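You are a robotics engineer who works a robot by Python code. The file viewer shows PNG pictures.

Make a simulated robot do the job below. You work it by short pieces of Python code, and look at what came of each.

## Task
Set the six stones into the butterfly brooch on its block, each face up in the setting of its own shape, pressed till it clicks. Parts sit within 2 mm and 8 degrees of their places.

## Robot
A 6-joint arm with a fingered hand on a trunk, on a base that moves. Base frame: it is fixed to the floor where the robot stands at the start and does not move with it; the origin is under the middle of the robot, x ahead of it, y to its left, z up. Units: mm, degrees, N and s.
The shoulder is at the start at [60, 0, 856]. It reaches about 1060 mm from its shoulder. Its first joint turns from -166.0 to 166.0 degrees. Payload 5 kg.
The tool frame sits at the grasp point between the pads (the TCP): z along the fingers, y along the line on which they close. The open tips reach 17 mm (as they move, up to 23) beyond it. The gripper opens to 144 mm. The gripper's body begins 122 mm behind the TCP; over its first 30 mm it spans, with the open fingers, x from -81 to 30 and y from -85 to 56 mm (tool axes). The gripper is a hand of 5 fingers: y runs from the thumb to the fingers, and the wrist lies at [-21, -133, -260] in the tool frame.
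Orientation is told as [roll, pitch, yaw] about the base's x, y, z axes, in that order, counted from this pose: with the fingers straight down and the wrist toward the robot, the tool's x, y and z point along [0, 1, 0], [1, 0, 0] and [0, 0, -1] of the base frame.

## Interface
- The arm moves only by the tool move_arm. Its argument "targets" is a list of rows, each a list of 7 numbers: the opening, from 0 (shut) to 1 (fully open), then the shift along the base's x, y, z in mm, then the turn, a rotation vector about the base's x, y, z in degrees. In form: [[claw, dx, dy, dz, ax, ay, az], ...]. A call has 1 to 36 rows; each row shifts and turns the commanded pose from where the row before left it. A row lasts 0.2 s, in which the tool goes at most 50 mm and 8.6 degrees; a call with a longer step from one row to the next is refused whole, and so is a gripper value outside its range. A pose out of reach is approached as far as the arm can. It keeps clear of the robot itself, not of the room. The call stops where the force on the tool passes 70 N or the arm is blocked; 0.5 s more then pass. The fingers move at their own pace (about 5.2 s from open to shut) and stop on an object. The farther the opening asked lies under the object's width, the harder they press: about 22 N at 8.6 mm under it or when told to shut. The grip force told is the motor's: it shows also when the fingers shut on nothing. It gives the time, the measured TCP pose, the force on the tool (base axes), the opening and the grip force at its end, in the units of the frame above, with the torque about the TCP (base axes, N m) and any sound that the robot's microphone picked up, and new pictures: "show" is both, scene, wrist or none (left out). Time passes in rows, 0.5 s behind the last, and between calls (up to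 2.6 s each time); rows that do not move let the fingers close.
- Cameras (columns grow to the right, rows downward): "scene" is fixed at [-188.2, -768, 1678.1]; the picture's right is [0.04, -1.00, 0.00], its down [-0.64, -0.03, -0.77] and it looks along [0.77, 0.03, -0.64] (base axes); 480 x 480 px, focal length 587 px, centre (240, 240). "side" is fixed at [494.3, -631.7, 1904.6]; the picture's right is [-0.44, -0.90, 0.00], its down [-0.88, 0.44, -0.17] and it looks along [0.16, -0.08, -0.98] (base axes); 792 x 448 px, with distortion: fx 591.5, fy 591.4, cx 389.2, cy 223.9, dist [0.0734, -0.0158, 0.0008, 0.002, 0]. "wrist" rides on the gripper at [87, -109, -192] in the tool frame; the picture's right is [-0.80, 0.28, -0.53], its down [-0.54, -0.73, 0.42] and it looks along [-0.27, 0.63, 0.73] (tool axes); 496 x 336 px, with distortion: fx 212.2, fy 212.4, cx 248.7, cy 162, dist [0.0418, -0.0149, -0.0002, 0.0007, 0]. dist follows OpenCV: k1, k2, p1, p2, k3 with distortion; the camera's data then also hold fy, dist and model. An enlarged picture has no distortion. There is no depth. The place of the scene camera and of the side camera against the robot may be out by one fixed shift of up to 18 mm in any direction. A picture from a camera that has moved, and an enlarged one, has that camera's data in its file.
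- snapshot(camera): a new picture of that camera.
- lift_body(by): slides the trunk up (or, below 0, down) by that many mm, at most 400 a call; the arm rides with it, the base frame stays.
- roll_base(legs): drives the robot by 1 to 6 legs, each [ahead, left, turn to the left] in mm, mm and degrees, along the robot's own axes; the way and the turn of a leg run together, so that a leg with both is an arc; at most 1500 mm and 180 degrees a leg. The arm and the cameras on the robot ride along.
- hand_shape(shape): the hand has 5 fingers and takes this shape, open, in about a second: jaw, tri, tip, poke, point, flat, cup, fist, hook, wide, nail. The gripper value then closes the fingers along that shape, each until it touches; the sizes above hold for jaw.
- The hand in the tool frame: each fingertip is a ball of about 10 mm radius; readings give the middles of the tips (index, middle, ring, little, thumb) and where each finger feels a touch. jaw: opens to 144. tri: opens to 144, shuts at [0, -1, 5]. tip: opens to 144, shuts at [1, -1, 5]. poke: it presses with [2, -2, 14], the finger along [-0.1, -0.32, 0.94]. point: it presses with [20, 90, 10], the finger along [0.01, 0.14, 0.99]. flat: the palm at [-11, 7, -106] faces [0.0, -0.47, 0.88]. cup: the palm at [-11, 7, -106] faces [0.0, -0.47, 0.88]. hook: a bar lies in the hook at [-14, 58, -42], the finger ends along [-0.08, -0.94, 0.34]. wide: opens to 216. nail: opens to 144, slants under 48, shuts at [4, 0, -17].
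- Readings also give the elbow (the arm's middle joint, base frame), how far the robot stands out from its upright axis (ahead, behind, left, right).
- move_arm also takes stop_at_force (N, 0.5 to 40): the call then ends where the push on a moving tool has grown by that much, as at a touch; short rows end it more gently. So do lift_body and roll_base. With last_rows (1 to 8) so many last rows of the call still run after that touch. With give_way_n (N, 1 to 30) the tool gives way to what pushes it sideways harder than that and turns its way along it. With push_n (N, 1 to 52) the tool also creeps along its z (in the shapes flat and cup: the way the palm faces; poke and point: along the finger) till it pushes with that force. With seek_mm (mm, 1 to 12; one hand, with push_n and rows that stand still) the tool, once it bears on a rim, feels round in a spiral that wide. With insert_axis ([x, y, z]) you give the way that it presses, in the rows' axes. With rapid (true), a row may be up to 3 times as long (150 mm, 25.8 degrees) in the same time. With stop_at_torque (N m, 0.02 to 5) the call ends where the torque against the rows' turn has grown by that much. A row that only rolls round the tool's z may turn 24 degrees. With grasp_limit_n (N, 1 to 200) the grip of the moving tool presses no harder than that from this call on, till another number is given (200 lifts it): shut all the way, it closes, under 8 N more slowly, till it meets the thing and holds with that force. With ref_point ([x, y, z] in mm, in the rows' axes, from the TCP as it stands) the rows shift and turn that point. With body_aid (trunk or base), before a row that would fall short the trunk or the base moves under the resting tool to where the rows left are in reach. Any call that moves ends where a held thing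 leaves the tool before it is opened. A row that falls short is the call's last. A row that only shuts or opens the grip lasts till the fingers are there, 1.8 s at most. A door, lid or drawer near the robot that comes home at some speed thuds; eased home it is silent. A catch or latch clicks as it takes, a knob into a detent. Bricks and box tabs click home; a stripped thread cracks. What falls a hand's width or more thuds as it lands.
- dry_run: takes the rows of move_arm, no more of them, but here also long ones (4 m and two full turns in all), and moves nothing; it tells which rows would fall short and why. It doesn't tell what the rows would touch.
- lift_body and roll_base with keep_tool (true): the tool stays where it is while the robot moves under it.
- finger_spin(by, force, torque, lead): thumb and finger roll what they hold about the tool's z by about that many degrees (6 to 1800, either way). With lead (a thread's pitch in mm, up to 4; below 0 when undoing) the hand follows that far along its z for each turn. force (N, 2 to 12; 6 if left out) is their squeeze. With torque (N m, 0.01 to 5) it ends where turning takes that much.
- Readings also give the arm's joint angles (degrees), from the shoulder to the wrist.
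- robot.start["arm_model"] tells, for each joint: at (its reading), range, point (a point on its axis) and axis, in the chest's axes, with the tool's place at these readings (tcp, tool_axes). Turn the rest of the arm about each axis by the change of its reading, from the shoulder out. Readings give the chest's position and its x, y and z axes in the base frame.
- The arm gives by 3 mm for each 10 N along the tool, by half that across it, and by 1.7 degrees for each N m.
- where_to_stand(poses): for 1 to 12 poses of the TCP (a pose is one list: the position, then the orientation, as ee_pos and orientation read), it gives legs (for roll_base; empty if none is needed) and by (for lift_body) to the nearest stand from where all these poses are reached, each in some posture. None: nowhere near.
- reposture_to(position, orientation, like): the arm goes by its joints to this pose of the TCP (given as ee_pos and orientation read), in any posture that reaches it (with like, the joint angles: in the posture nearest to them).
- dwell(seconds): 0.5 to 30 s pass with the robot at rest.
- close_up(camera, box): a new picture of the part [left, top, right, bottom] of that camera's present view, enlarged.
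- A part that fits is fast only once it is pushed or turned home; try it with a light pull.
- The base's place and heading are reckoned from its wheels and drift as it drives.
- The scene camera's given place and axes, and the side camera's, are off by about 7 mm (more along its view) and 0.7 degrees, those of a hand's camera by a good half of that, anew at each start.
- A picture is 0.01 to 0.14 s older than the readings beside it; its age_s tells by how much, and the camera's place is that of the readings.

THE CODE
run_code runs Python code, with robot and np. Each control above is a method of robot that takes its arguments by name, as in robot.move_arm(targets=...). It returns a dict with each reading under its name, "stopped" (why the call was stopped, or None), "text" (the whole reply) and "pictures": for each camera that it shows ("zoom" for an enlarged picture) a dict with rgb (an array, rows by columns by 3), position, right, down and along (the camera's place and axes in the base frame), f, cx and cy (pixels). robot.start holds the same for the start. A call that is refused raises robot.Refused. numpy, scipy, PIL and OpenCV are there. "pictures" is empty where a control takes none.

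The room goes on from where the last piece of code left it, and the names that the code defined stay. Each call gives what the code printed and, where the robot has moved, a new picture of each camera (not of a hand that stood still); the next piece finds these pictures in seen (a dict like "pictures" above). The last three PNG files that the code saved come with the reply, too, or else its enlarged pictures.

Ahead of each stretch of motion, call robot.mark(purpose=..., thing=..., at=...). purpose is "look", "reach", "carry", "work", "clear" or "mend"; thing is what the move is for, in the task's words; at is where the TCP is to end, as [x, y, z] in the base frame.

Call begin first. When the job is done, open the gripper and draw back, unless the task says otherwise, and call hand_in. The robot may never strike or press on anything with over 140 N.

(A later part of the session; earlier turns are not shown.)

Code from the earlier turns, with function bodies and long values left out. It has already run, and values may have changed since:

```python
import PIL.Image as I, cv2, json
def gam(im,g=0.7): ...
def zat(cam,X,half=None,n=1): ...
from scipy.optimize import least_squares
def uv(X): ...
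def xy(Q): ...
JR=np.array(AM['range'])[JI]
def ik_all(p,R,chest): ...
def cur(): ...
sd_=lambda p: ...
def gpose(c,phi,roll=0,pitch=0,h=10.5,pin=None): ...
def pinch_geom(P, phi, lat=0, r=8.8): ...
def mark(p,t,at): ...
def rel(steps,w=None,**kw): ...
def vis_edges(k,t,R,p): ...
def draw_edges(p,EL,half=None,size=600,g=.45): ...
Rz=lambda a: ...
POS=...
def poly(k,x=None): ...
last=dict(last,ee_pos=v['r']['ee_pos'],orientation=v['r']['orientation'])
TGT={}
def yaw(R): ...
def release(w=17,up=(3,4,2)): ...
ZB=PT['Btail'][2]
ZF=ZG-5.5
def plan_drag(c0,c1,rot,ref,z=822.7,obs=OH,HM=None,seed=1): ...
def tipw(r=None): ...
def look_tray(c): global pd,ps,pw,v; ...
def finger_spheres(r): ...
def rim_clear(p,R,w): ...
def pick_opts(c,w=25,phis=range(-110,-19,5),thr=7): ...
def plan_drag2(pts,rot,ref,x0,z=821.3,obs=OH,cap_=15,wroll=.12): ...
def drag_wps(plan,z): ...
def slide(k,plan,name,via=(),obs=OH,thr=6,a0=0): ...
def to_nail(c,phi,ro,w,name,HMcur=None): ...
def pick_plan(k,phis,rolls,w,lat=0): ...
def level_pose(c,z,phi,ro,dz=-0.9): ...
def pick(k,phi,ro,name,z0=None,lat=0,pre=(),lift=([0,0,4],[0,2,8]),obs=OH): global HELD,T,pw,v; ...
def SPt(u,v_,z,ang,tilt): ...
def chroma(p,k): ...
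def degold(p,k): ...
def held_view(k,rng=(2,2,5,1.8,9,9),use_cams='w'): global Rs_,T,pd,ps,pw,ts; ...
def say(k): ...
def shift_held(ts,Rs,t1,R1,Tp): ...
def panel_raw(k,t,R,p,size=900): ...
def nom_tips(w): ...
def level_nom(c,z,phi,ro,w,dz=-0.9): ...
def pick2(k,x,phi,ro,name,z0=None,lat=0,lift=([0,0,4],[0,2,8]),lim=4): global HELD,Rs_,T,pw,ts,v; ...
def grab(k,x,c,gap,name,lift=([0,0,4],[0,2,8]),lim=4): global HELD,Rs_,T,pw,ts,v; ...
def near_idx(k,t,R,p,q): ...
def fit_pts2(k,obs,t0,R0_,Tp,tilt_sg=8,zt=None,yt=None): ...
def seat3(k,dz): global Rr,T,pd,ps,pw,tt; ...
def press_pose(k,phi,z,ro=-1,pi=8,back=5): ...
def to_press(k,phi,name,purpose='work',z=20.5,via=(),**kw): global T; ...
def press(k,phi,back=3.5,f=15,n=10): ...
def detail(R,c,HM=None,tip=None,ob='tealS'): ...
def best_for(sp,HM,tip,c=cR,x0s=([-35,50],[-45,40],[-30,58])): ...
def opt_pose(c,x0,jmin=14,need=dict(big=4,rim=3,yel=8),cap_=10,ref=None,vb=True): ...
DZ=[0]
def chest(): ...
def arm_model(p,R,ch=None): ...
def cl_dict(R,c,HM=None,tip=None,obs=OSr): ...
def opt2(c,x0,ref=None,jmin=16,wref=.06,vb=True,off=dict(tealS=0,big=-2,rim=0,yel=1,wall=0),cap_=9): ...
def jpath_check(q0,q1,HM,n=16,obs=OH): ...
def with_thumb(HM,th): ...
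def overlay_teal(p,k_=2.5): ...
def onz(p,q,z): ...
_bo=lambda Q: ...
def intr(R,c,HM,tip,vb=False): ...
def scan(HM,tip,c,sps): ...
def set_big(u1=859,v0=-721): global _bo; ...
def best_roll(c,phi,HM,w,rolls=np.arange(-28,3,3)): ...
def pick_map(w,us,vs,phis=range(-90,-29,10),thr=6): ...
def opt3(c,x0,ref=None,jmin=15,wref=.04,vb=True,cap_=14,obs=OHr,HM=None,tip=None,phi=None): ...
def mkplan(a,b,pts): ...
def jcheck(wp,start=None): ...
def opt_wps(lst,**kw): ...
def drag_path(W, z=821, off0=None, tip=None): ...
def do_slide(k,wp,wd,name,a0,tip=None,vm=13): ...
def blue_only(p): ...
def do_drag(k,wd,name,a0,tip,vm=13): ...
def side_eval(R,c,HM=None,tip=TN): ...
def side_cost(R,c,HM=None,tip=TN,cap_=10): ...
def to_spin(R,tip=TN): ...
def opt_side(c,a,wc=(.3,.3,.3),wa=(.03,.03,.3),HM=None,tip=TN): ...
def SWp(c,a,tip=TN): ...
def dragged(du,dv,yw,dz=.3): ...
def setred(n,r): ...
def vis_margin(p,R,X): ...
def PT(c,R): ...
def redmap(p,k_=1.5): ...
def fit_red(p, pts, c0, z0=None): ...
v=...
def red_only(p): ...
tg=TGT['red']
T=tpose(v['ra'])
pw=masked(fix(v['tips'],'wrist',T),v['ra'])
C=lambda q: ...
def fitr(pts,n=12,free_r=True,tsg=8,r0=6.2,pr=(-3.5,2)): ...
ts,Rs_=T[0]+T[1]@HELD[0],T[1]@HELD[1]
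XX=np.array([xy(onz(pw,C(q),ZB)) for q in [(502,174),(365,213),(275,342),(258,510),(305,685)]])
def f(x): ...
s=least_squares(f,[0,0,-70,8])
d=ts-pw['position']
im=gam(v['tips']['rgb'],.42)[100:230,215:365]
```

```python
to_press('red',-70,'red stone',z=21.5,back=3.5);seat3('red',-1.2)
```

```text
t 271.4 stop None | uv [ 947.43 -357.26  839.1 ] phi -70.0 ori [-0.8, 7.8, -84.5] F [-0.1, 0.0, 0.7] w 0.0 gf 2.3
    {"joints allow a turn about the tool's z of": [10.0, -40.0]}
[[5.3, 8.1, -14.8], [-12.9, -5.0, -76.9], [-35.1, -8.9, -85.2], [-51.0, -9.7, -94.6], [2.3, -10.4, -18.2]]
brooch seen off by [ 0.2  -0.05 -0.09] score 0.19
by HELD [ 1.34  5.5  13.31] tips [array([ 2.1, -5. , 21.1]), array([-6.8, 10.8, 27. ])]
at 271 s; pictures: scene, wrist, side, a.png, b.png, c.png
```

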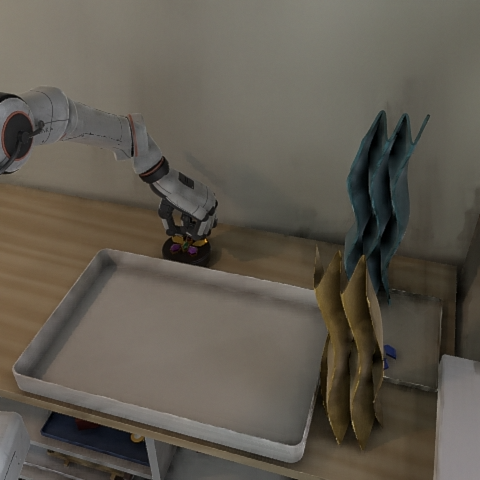

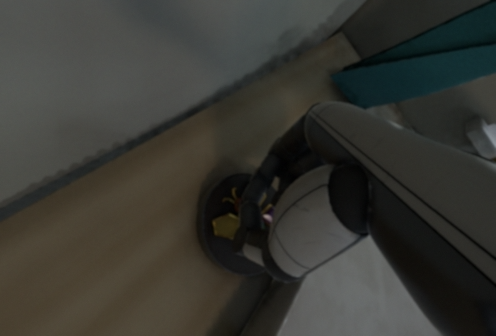

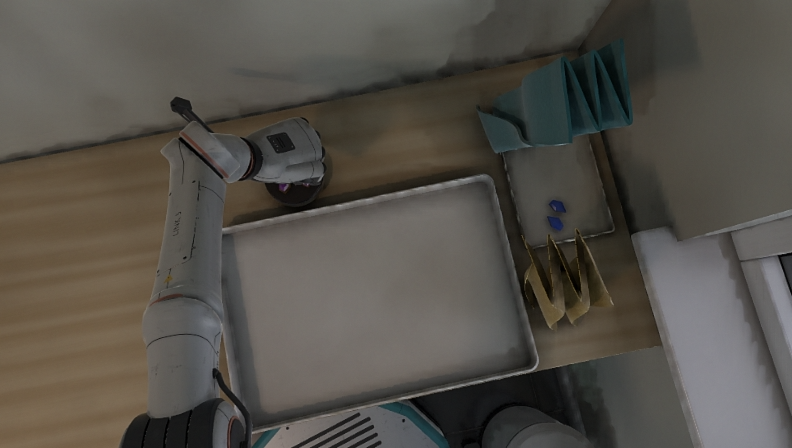

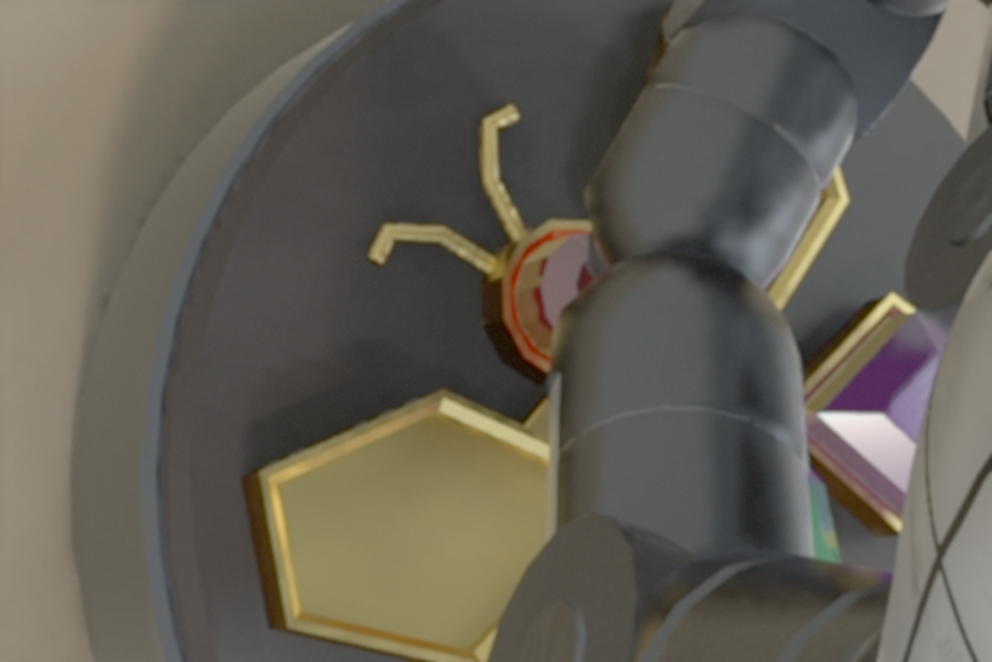

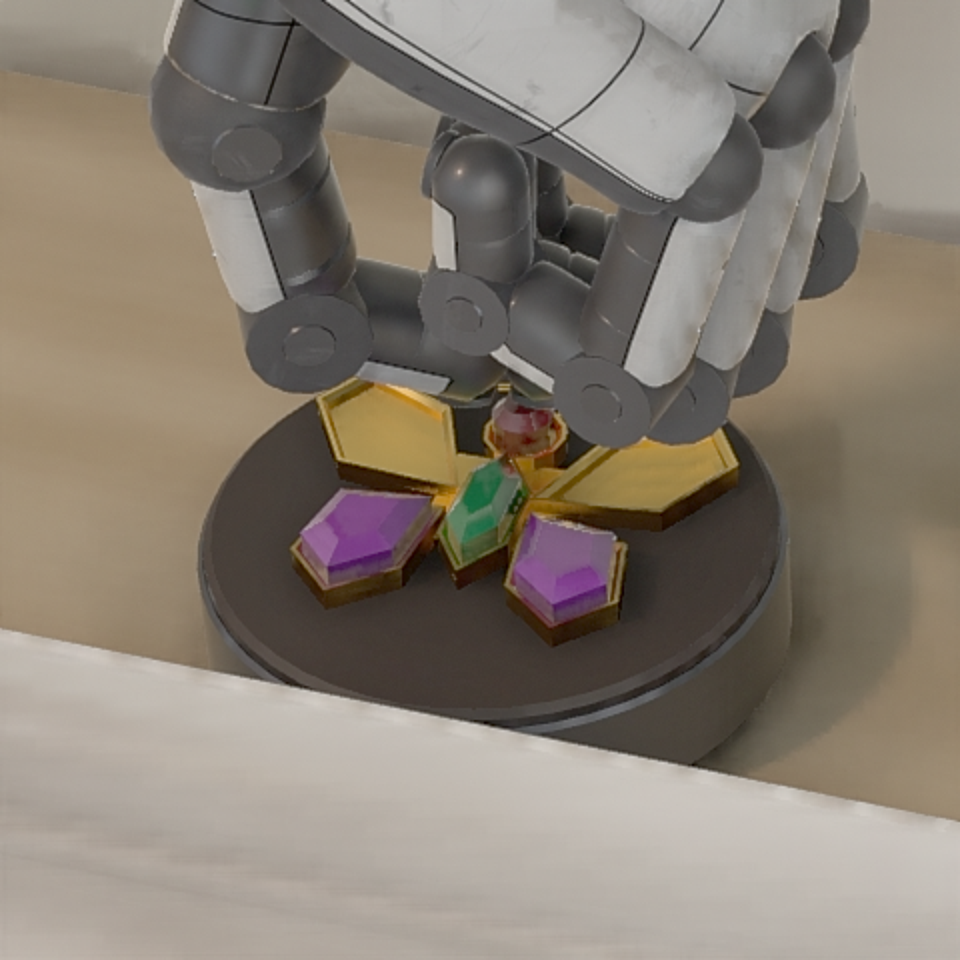

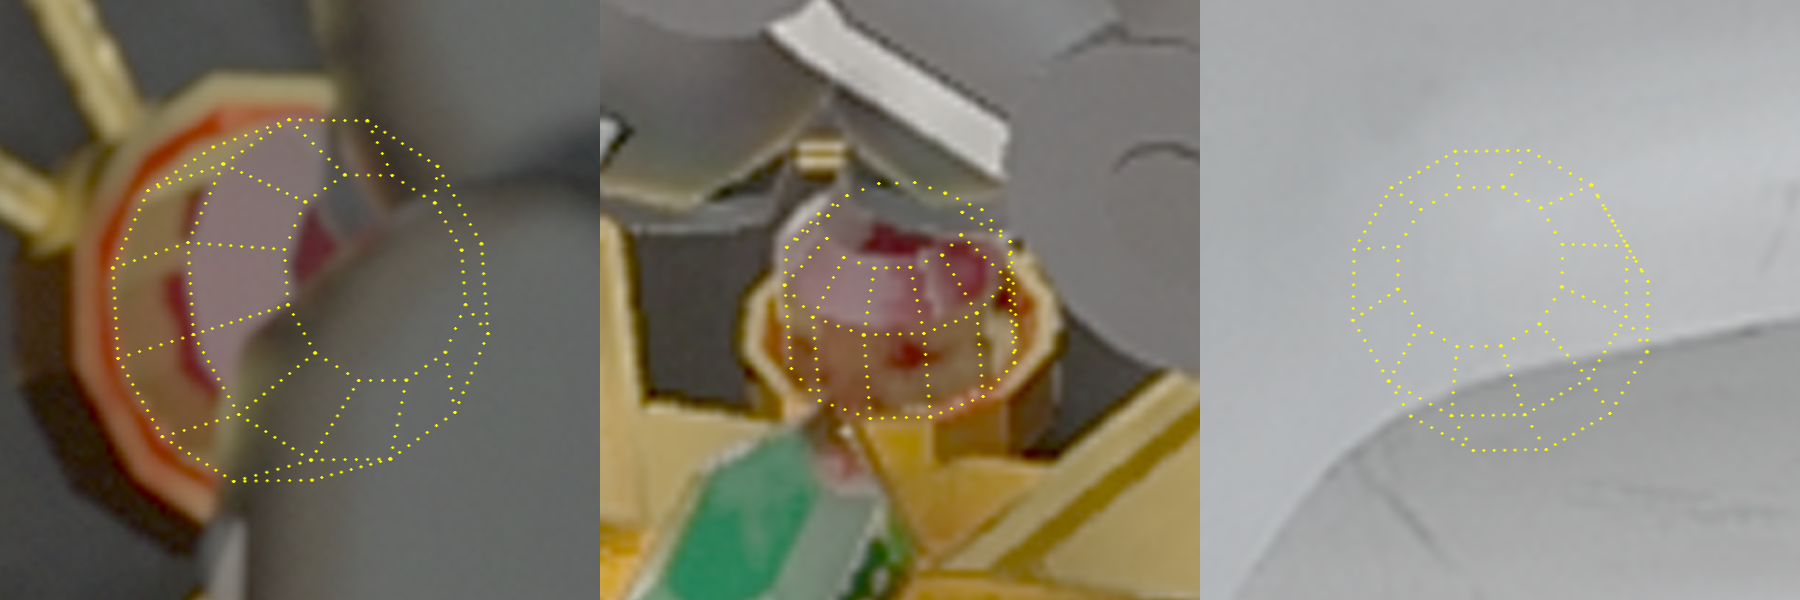

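```python
press('red',-70,back=3.2)
```

```text
corr [-1.05  1.96]
t 274.3 stop stopped in row 11: the force on the tool changed by as much as was asked; the commanded pose now lies on the row's line, as far along as the tool got | uv [ 948.33 -357.13  831.9 ] phi -70.0 ori [-0.5, 7.4, -84.5] F [-2.0, -2.0, 3.5] w 0.4 gf 3.1
    {'touch': [[5.1, 6.1, -10.3], None, None, None, None], "joints allow a turn about the tool's z of": [10.0, -40.0], 'stopped in row 11': "the force on the tool changed by as much as was asked; the commanded pose now lies on the row's line, as far along as the tool got"}
brooch seen off by [ 0.15  0.14 -0.08] score 0.21
by HELD [1.78 5.52 6.52] tips [array([ 2.3, -5.2, 16.4]), array([-5.8, 11.1, 21. ])]
at 274 s; pictures: scene, wrist, side, a.png, b.png, c.png
```

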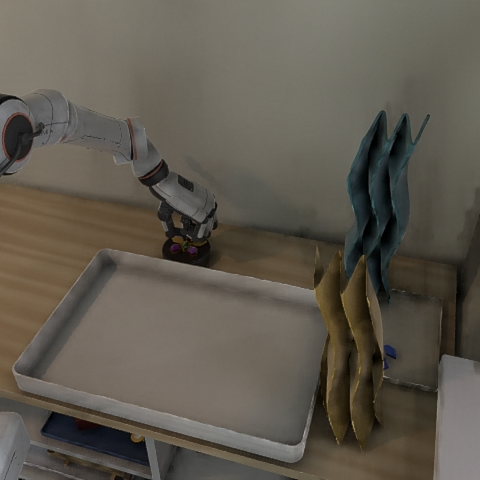

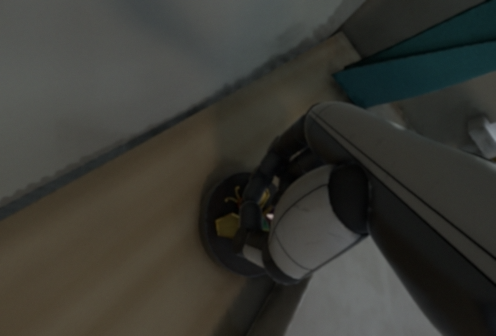

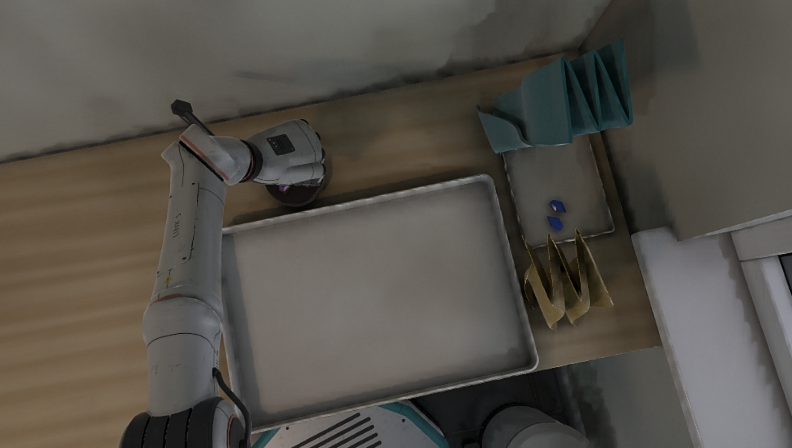

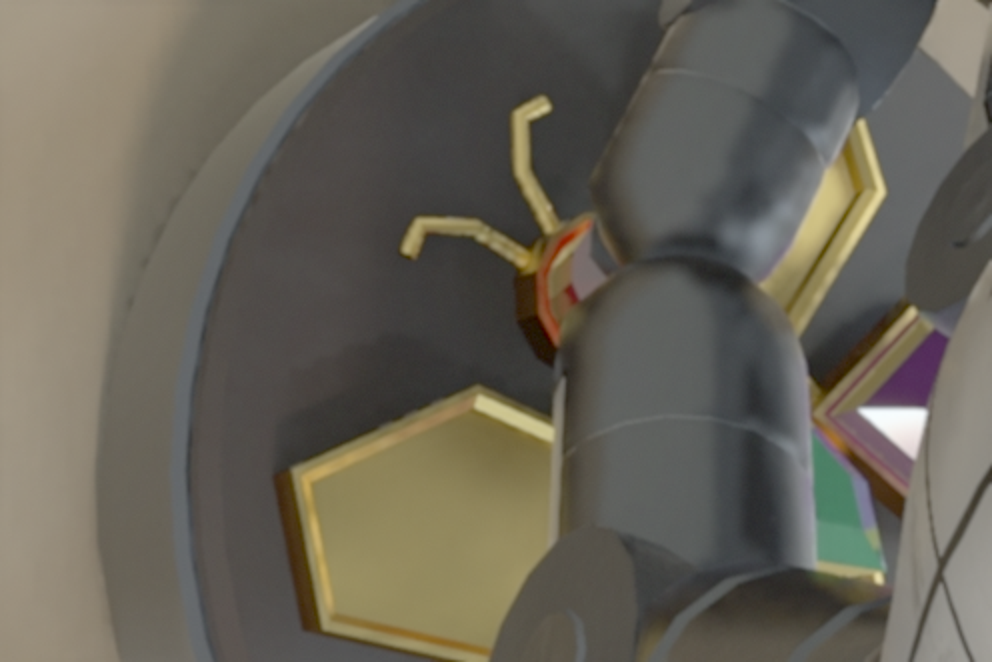

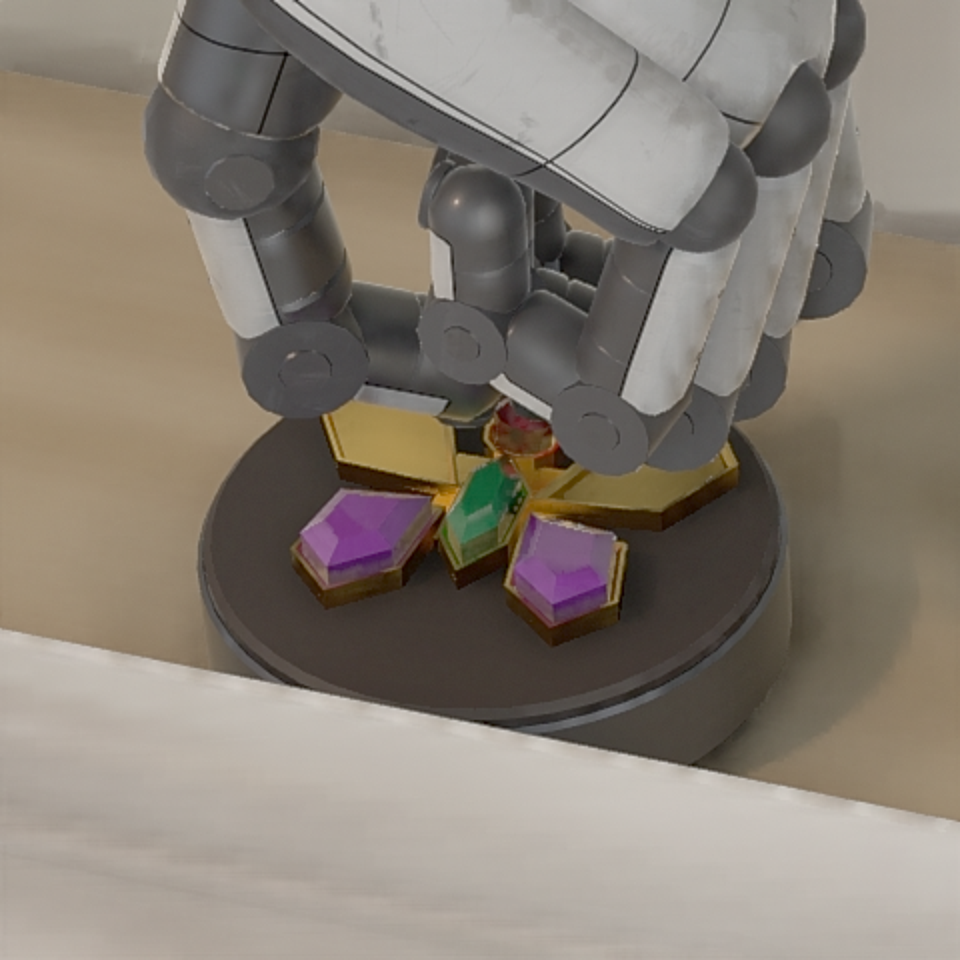

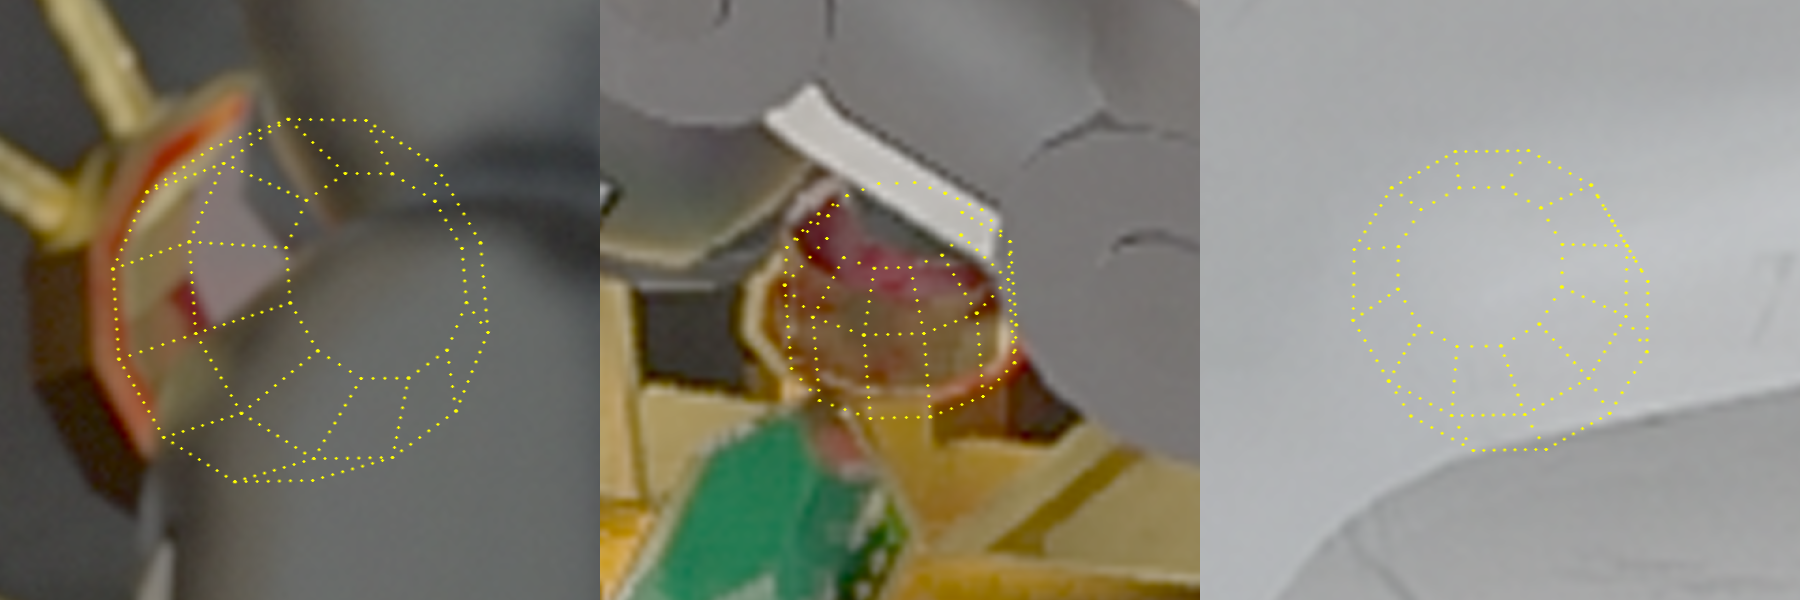

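```python
print('contact',uv(T[0]+T[1]@np.array(last['touch'][0]))-[*tg[:2],ZB],last['fingertips'][0])
mark('mend','red stone',cur()[0]+xy([-2,2.5,3]))
rel([[0,0,2.5],[-1,1,2],[-.6,.8,0]]);seat3('red',-1.2)
```

```text
contact [ 1.39 -2.58 10.18] [5.0, 8.1, -16.8]
t 275.2 stop None | uv [ 945.46 -353.64  836.4 ] phi -70.2 ori [-1.1, 7.8, -84.7] F [0.8, 0.3, 0.4] w 0.0 gf 3.0
    {"joints allow a turn about the tool's z of": [10.0, -40.0]}
brooch seen off by [ 0.52  0.78 -0.13] score 0.19
by HELD [-1.56  8.24  9.67] tips [array([ 0.3, -3.1, 19. ]), array([-8.9, 12.9, 23.7])]
at 275 s; pictures: scene, wrist, side, a.png, b.png, c.png
```

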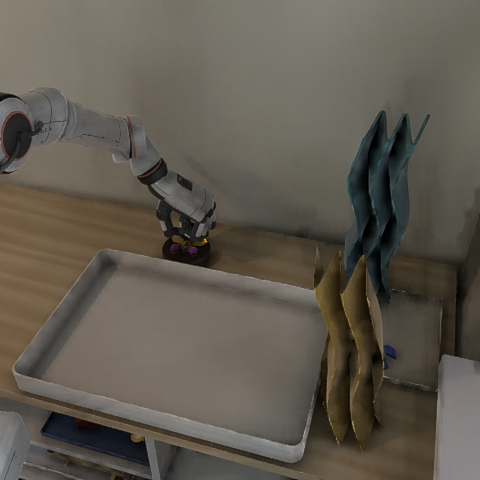

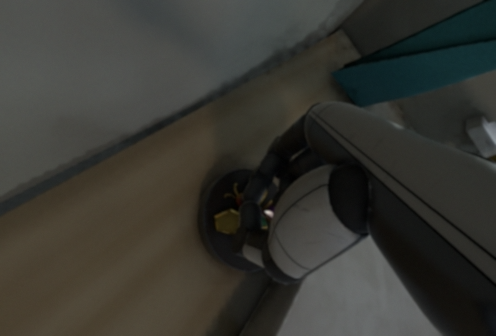

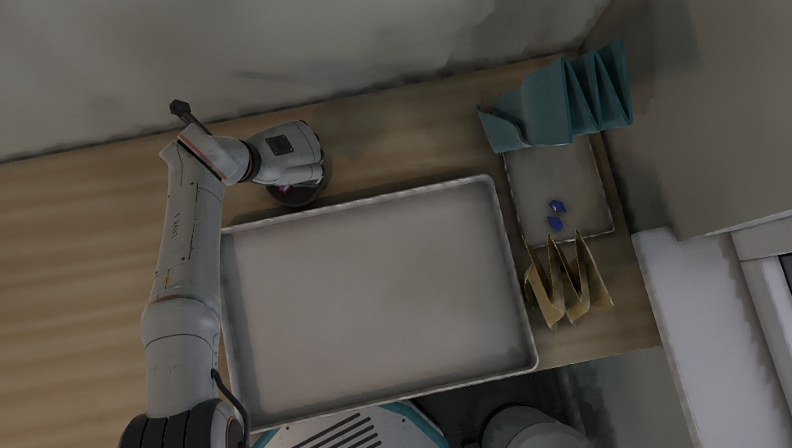

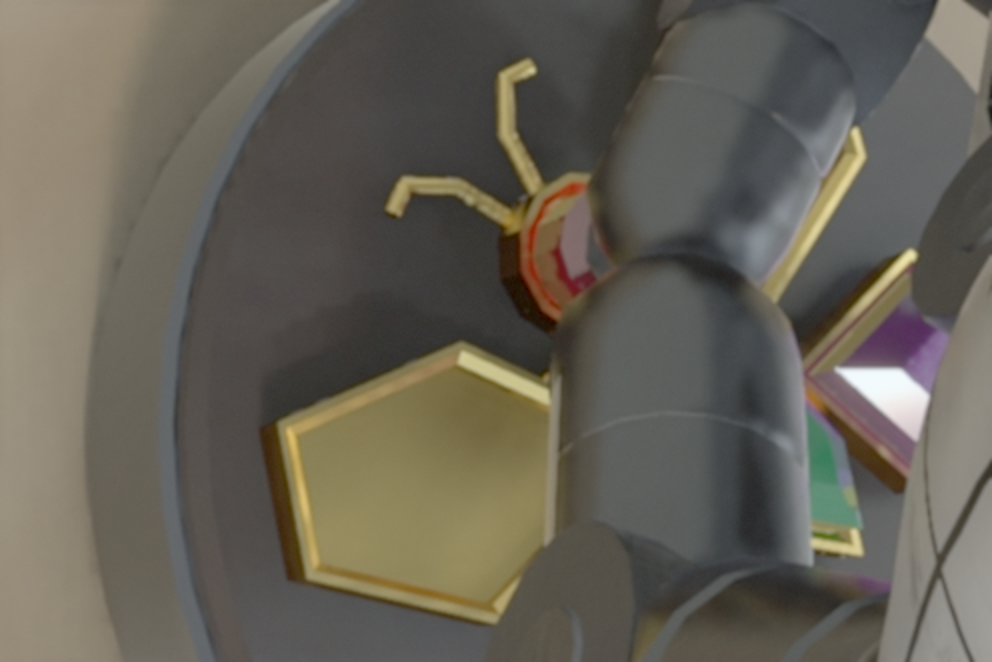

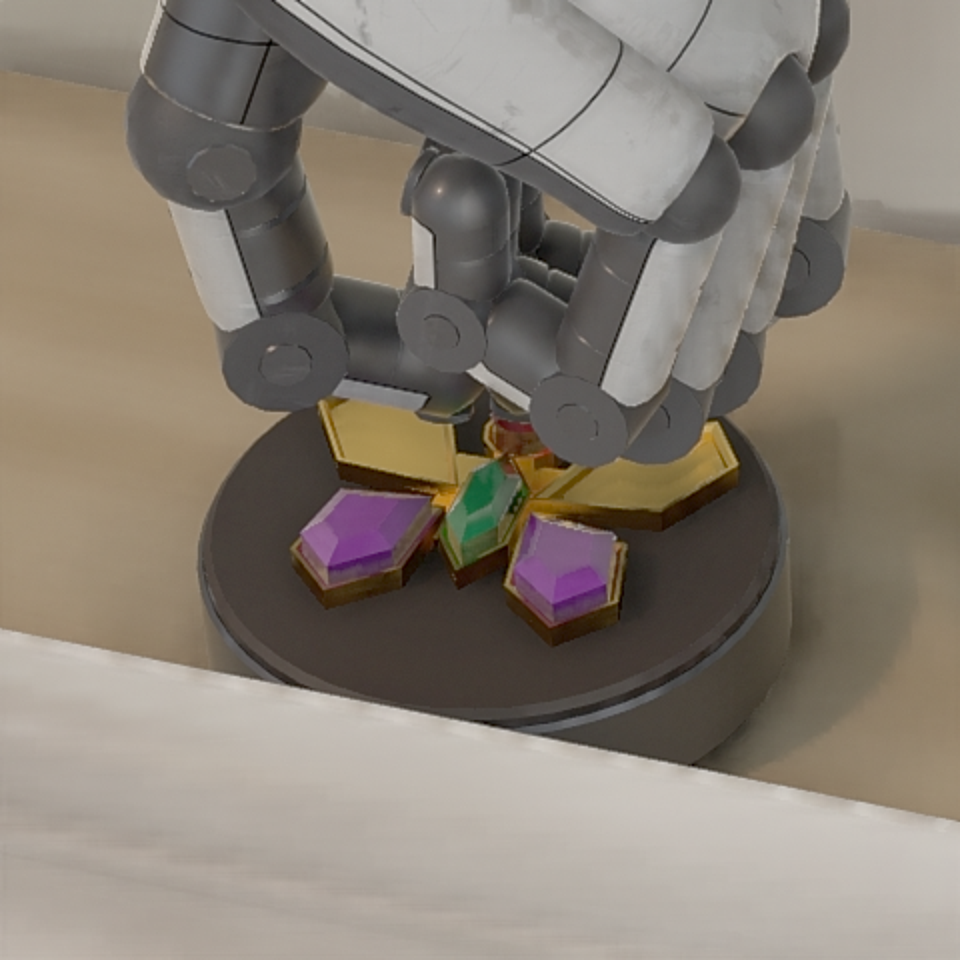

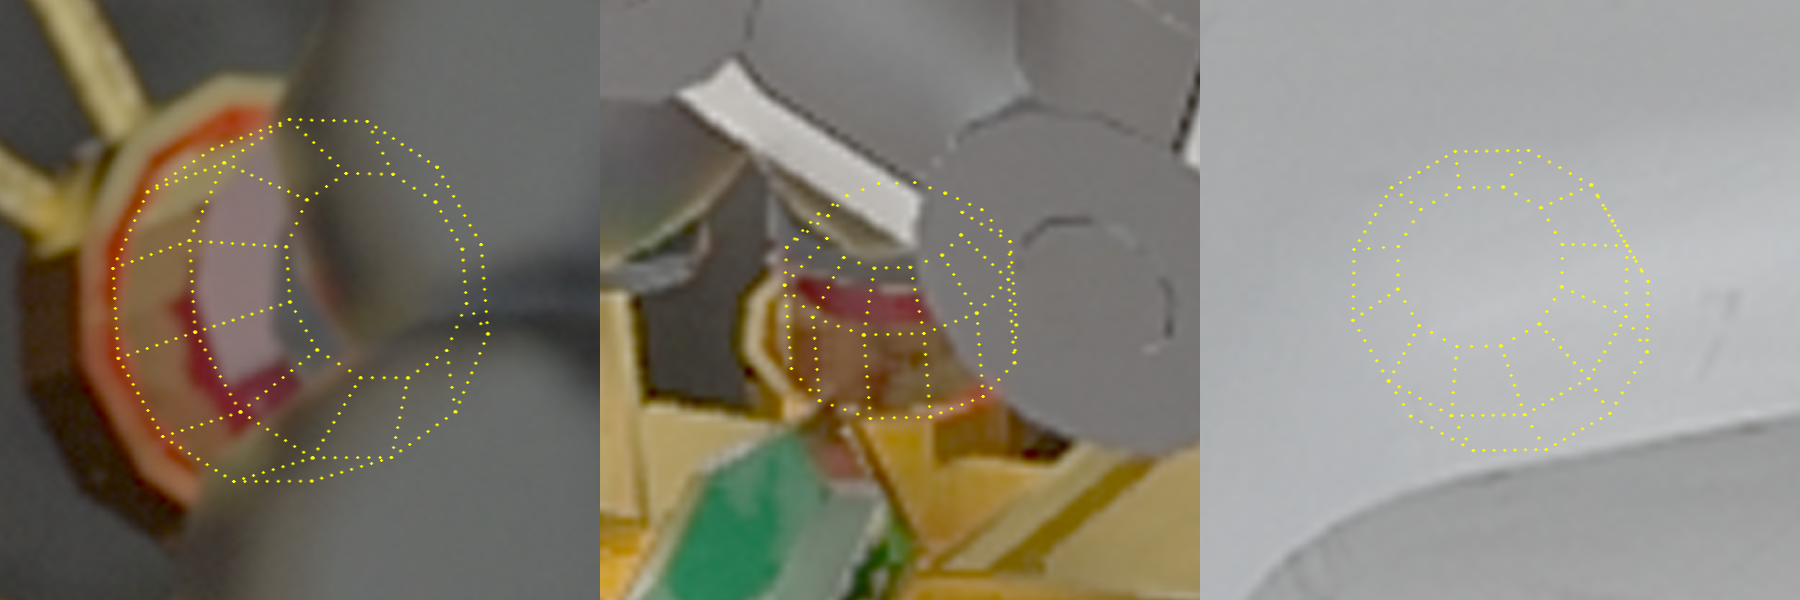

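```python
mark('work','red stone',cur()[0]+xy([-.6,1.6,-4]))
rel([[-.6,1.5,-.3]]+[[-.1,.1,-1.5]]*9,stop_at_force=15);seat3('red',-2.4)
print('contact',uv(T[0]+T[1]@np.array(last['touch'][0]))-[*tg[:2],ZB] if last.get('touch') else None)
```

```text
t 277.9 stop stopped in row 10: the force on the tool changed by as much as was asked; the commanded pose now lies on the row's line, as far along as the tool got | uv [ 944.86 -354.52  832.6 ] phi -70.0 ori [-0.6, 7.2, -84.5] F [-0.6, -0.5, 3.6] w 0.0 gf 3.0
    {'touch': [[6.5, 7.8, -10.0], None, None, None, None], "joints allow a turn about the tool's z of": [10.0, -40.0], 'heard': 'snap', 'stopped in row 10': "the force on the tool changed by as much as was asked; the commanded pose now lies on the row's line, as far along as the tool got"}
brooch seen off by [-0.52 -0.72 -0.11] score 0.22
by HELD [-1.54  9.55  6.77] tips [array([ 0.5,  0.3, 16.7]), array([-9. , 14.3, 20.7])]
contact [-0.04  0.39  9.94]
at 278 s; pictures: scene, wrist, side, a.png, b.png, c.png
```

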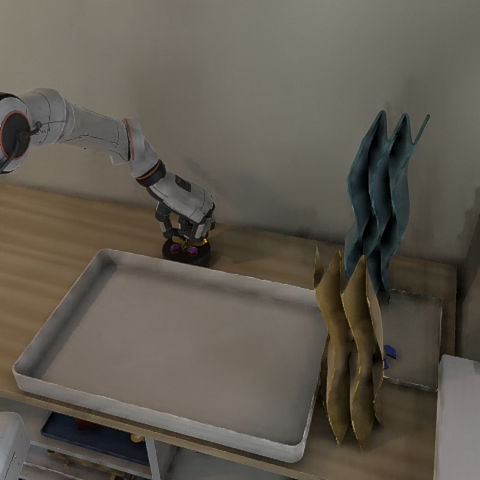

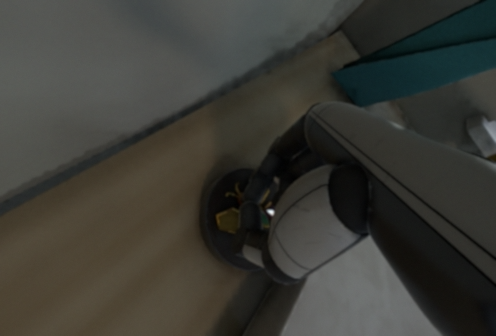

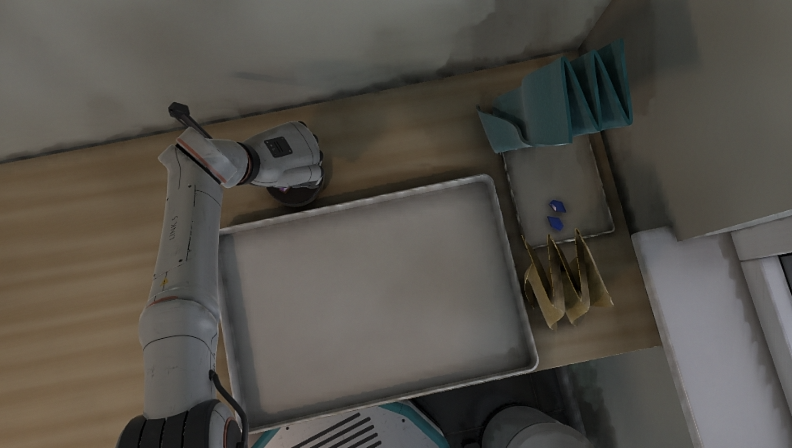

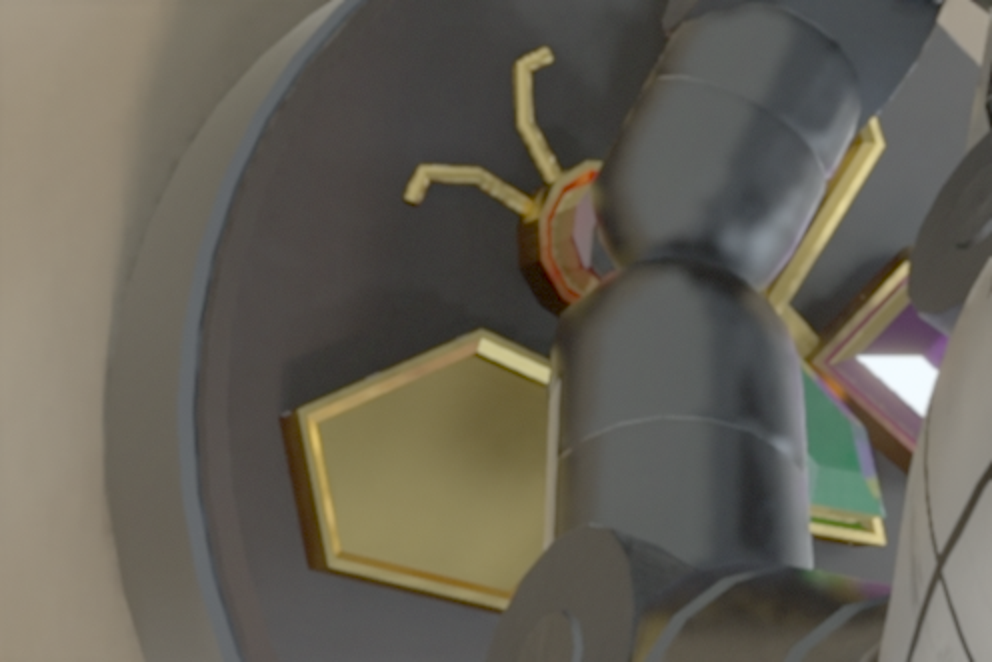

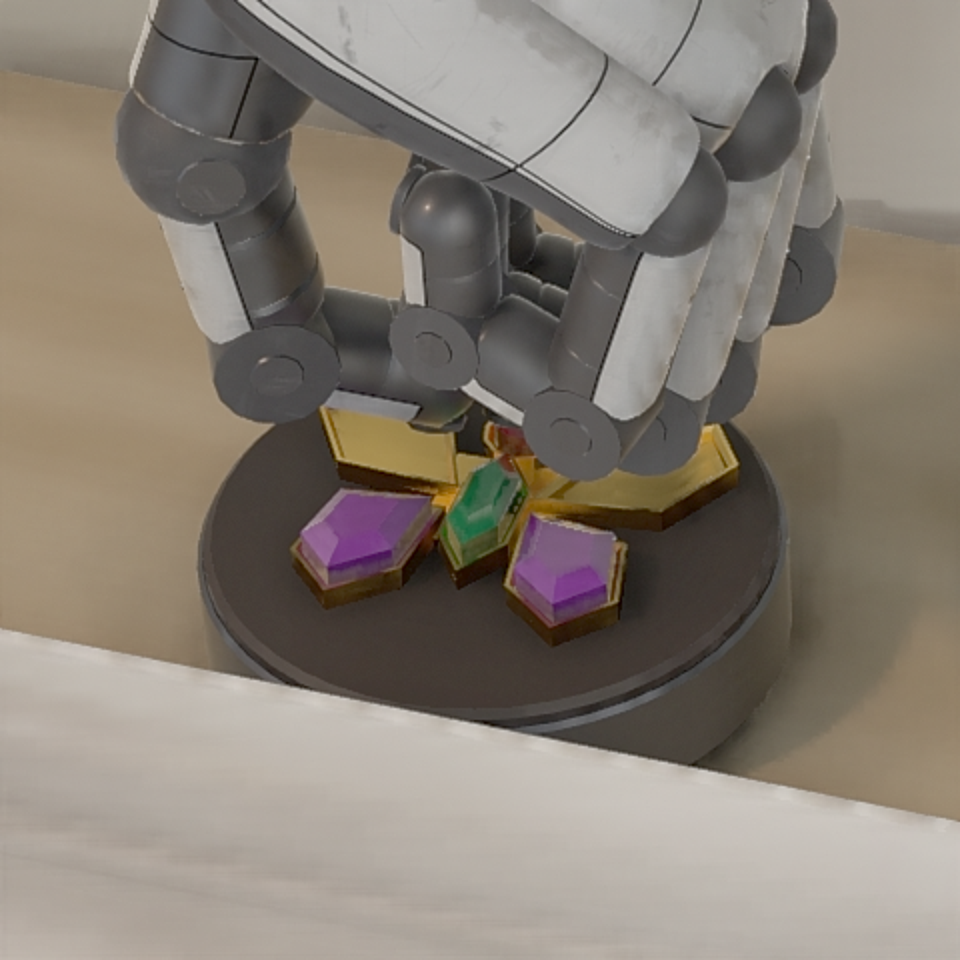

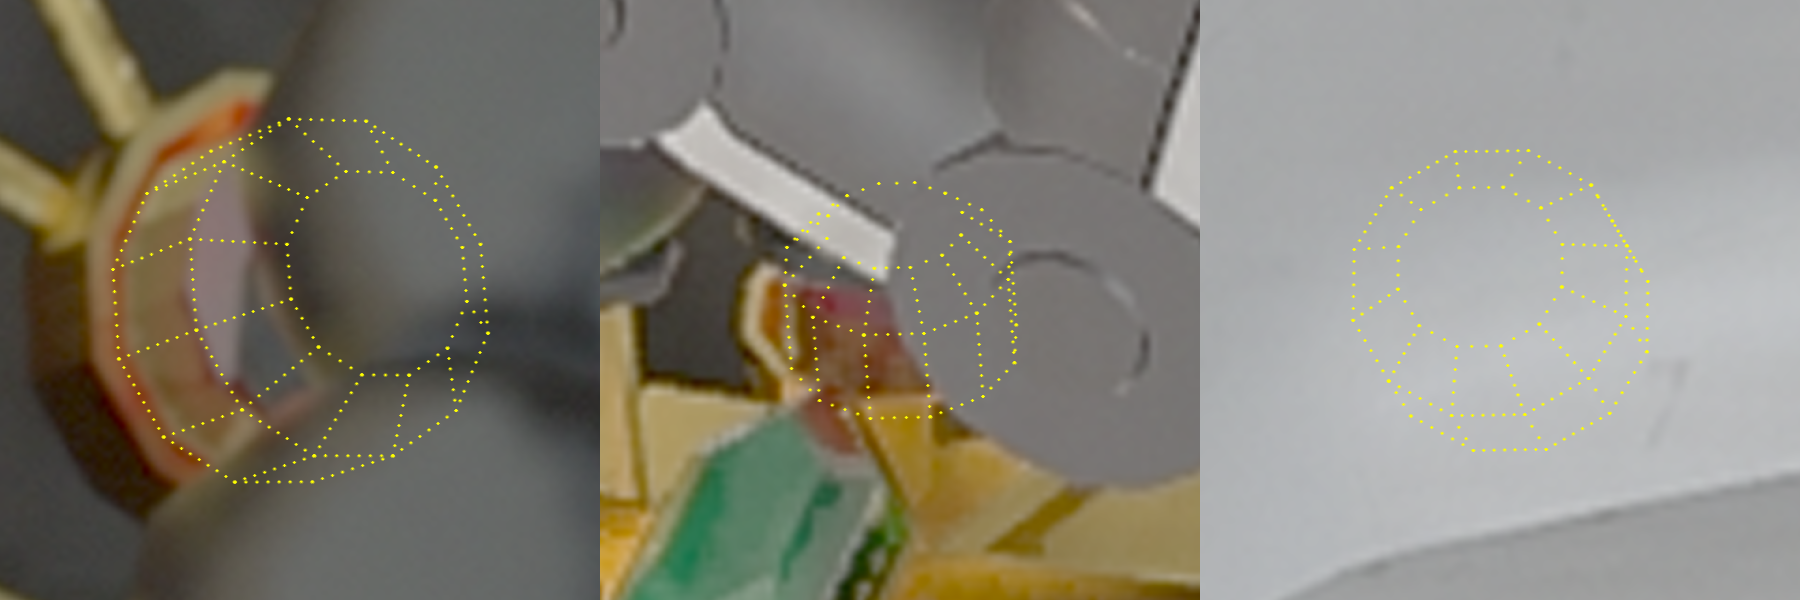

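```python
print(JR.tolist(),last['joint angles'])
for dz in(0,-100):
    DZ[0]=dz;print('trunk',dz)
    for nm,c,z,phis,ro in(('b1 pick',POS['blue1'][:2],ZF,(-80,-70,-60),-25),('b2 pick',POS['blue2'][:2],ZF,(-65,),-23),('strip',(930,-500),800,(-100,-90,-70,-40,0,40,60,80),-6),('tray',(740,-480),803,(-130,-110,-90,-70,-40,0,40,60,80),-6),('b1 place',TGT['blue1'][:2],ZB,(-60,-40,-14),-6),('b2 place',TGT['blue2'][:2],ZB,(-112,22,45,66),-6)):
        for ph in phis:
            p,R=gpose(xy([*c,z]),ph,ro,-1,h=11.3);q=ik_all(p,R,chest())
            print(nm,ph,[(x.round().astype(int).tolist() if ((x>JR[:,0])&(x<JR[:,1])).all() else 'lim') for x in q[:2]] if q else None)
DZ[0]=0
```

```text
[[-164.0, 164.0], [-84.0, 118.0], [2.0, 147.0], [-164.0, 164.0], [-164.0, 164.0], [-172.0, 172.0]] [14.7, 56.5, 0.0, 69.7, 157.7, -58.3, -70.7]
trunk 0
b1 pick -80 [[50, 70, 53, 144, -66, -94], [50, 70, 53, -72, 65, 50]]
b1 pick -70 [[51, 65, 63, 134, -54, -99], [51, 65, 63, -74, 54, 53]]
b1 pick -60 [[52, 62, 71, 124, -42, -103], [52, 62, 71, -78, 42, 55]]
b2 pick -65 [[51, 68, 57, 136, -49, -106], [51, 68, 57, -70, 49, 48]]
strip -100 ['lim', [22, 77, 39, -66, 90, 78]]
strip -90 [[23, 70, 52, 159, -77, -57], [23, 70, 52, -65, 77, 80]]
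strip -70 [[24, 62, 68, 143, -55, -71], [24, 62, 68, -66, 55, 80]]
strip -40 [[28, 55, 82, 121, -26, -91], [28, 55, 82, -72, 26, 76]]
strip 0 [[37, 54, 83, -115, -12, 100], [37, 54, 83, 59, 12, -86]]
strip 40 [[43, 64, 64, -115, -51, 87], [43, 64, 64, 38, 51, -120]]
strip 60 [[44, 74, 45, -116, -74, 88], [44, 74, 45, 23, 74, -133]]
strip 80 None
tray -130 ['lim', [25, 54, 83, -56, 84, 111]]
tray -110 [[23, 49, 94, 157, -70, -32], [23, 49, 94, -62, 70, 109]]
tray -90 [[23, 44, 104, 138, -56, -40], [23, 44, 104, -72, 56, 110]]
tray -70 [[25, 40, 113, 115, -42, -44], [25, 40, 113, -86, 42, 114]]
tray -40 [[32, 36, 122, 65, -25, -35], [32, 36, 122, -128, 25, 132]]
tray 0 [[44, 36, 121, -40, -22, 22], [44, 36, 121, 129, 22, -169]]
tray 40 [[51, 43, 107, -98, -44, 52], [51, 43, 107, 59, 44, -151]]
tray 60 [[51, 47, 97, -110, -58, 55], [51, 47, 97, 39, 58, -156]]
tray 80 [[50, 53, 86, -117, -73, 56], [50, 53, 86, 22, 73, -165]]
b1 place -60 [[10, 57, 72, 145, -58, -68], [10, 57, 72, -66, 58, 81]]
b1 place -40 [[13, 52, 83, 130, -39, -82], [13, 52, 83, -70, 39, 78]]
b1 place -14 [[18, 48, 90, 118, -14, -107], [18, 48, 90, -69, 14, 66]]
b2 place -112 None
b2 place 22 [[31, 52, 82, -115, -25, 95], [31, 52, 82, 53, 25, -98]]
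b2 place 45 [[34, 58, 70, -115, -47, 89], [34, 58, 70, 40, 47, -116]]
b2 place 66 [[35, 67, 53, -116, -70, 88], [35, 67, 53, 25, 70, -131]]
trunk -100
b1 pick -80 [[50, 60, 57, 148, -70, -99], [50, 60, 57, -70, 70, 43]]
b1 pick -70 [[51, 55, 66, 141, -58, -105], [51, 55, 66, -70, 58, 44]]
b1 pick -60 [[52, 51, 73, 134, -46, -112], [52, 51, 73, -70, 46, 44]]
b2 pick -65 [[51, 58, 61, 143, -54, -113], [51, 58, 61, -66, 54, 39]]
strip -100 ['lim', [22, 67, 44, -67, 96, 72]]
strip -90 [[23, 61, 55, 163, -83, -59], [23, 61, 55, -65, 83, 73]]
strip -70 [[24, 52, 71, 149, -61, -76], [24, 52, 71, -63, 61, 71]]
strip -40 [[28, 45, 84, 138, -31, -107], [28, 45, 84, -58, 31, 58]]
strip 0 [[37, 44, 85, -140, -18, 129], [37, 44, 85, 30, 18, -60]]
strip 40 [[43, 54, 67, -119, -56, 96], [43, 54, 67, 31, 56, -114]]
strip 60 [[44, 64, 49, -116, -79, 95], [44, 64, 49, 19, 79, -130]]
strip 80 None
tray -130 ['lim', [25, 44, 85, -58, 94, 103]]
tray -110 [[23, 38, 96, 163, -79, -36], [23, 38, 96, -62, 79, 100]]
tray -90 [[23, 32, 106, 147, -63, -49], [23, 32, 106, -67, 63, 97]]
tray -70 [[25, 27, 115, 130, -47, -60], [25, 27, 115, -75, 47, 96]]
tray -40 [[32, 21, 124, 97, -21, -71], [32, 21, 124, -94, 21, 98]]
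tray 0 [[44, 22, 123, -80, -15, 61], [44, 22, 123, 92, 15, -127]]
tray 40 [[51, 30, 109, -107, -49, 68], [51, 30, 109, 47, 49, -138]]
tray 60 [[51, 36, 99, -113, -65, 67], [51, 36, 99, 31, 65, -149]]
tray 80 [[50, 42, 88, -117, -81, 65], [50, 42, 88, 16, 81, -162]]
b1 place -60 [[10, 48, 73, 152, -65, -74], [10, 48, 73, -63, 65, 71]]
b1 place -40 [[13, 42, 84, 142, -45, -93], [13, 42, 84, -61, 45, 64]]
b1 place -14 [[18, 38, 91, 147, -21, -133], [18, 38, 91, -44, 21, 37]]
b2 place -112 None
b2 place 22 [[31, 42, 83, -128, -31, 113], [31, 42, 83, 36, 31, -83]]
b2 place 45 [[34, 49, 71, -120, -54, 99], [34, 49, 71, 32, 54, -109]]
b2 place 66 [[35, 58, 54, -116, -77, 96], [35, 58, 54, 21, 77, -127]]
at 278 s; pictures: none, as the robot has not moved
```

```python
zd_=zat('side',xy([760,-830,806]),n=3);p_=sd_(zd_)
I.fromarray(draw_edges(p_,[vis_edges(k_,xy([*POS[k_][:2],ZF]),Rz(POS[k_][2]),p_) for k_ in('blue1','blue2')],size=900)).save('a.png')
for k_ in('blue1','blue2'):
    print(k_,(poly(k_)-POS[k_][:2]).round(1).tolist())
    for ph in range(-90,-10,10): print('  ',ph,pinch_geom(poly(k_),ph))
```

```text
blue1 [[15.7, 11.8], [-4.8, 9.2], [-15.6, -4.2], [-8.9, -12.4], [8.1, -7.7]]
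   -90 (array([ 745.86, -825.02]), np.float64(16.850000000002407), [[15.6, 3.0, 6.8, 10.8], [7.2, 0.0, 14.7, 6.0]])
   -80 (array([ 745.85, -824.77]), np.float64(16.150000000002446), [[5.6, 3.0, 10.1, 7.5], [-2.8, 0.0, 18.0, 2.7]])
   -70 (array([ 745.76, -824.56]), np.float64(16.500000000002427), [[-4.4, 3.0, 13.3, 4.3], [-9.0, 0.0, 20.7, 0.0]])
   -60 (array([ 745.8 , -824.74]), np.float64(17.250000000002384), [[-14.4, 3.0, 16.6, 1.0], [2.9, 0.0, 20.7, 0.0]])
   -50 (array([ 746.21, -825.27]), np.float64(17.600000000002364), [[-8.2, 3.0, 17.6, 0.0], [11.0, 1.0, 0.6, 16.6]])
   -40 (array([ 746.45, -825.34]), np.float64(17.350000000002378), [[4.5, 3.0, 17.6, 0.0], [1.0, 1.0, 3.8, 13.4]])
   -30 (array([ 746.18, -825.03]), np.float64(17.050000000002395), [[8.5, 4.0, 1.3, 19.6], [-9.0, 1.0, 7.0, 10.2]])
   -20 (array([ 745.74, -824.8 ]), np.float64(17.65000000000236), [[-1.5, 4.0, 4.7, 16.2], [-19.0, 1.0, 10.4, 6.8]])
blue2 [[-15.3, -12.4], [5.7, -9.8], [14.1, 5.6], [7.8, 14.5], [-7.9, 6.9]]
   -90 (array([ 776.95, -835.88]), np.float64(19.000000000002284), [[7.0, 0.0, 14.4, 6.8], [25.8, 3.0, 4.4, 13.0]])
   -80 (array([ 776.96, -836.51]), np.float64(17.550000000002367), [[-3.0, 0.0, 17.7, 3.5], [15.8, 3.0, 8.1, 9.3]])
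   -70 (array([ 777.17, -837.02]), np.float64(17.450000000002373), [[-13.0, 0.0, 21.2, 0.0], [5.8, 3.0, 11.5, 6.0]])
   -60 (array([ 777.38, -837.17]), np.float64(17.800000000002353), [[-0.3, 0.0, 21.2, 0.0], [-4.2, 3.0, 14.7, 2.8]])
   -50 (array([ 777.21, -836.74]), np.float64(17.900000000002347), [[12.7, 0.0, 21.2, 0.0], [-10.9, 3.0, 17.5, 0.0]])
   -40 (array([ 776.8, -836.3]), np.float64(17.30000000000238), [[11.5, 1.0, 2.1, 15.4], [1.1, 3.0, 17.5, 0.0]])
   -30 (array([ 776.8 , -836.34]), np.float64(16.550000000002424), [[1.5, 1.0, 5.4, 12.1], [8.9, 4.0, 0.6, 20.0]])
   -20 (array([ 776.98, -836.44]), np.float64(16.550000000002424), [[-8.5, 1.0, 8.7, 8.9], [-1.1, 4.0, 3.9, 16.8]])
at 278 s; pictures: a.png
```

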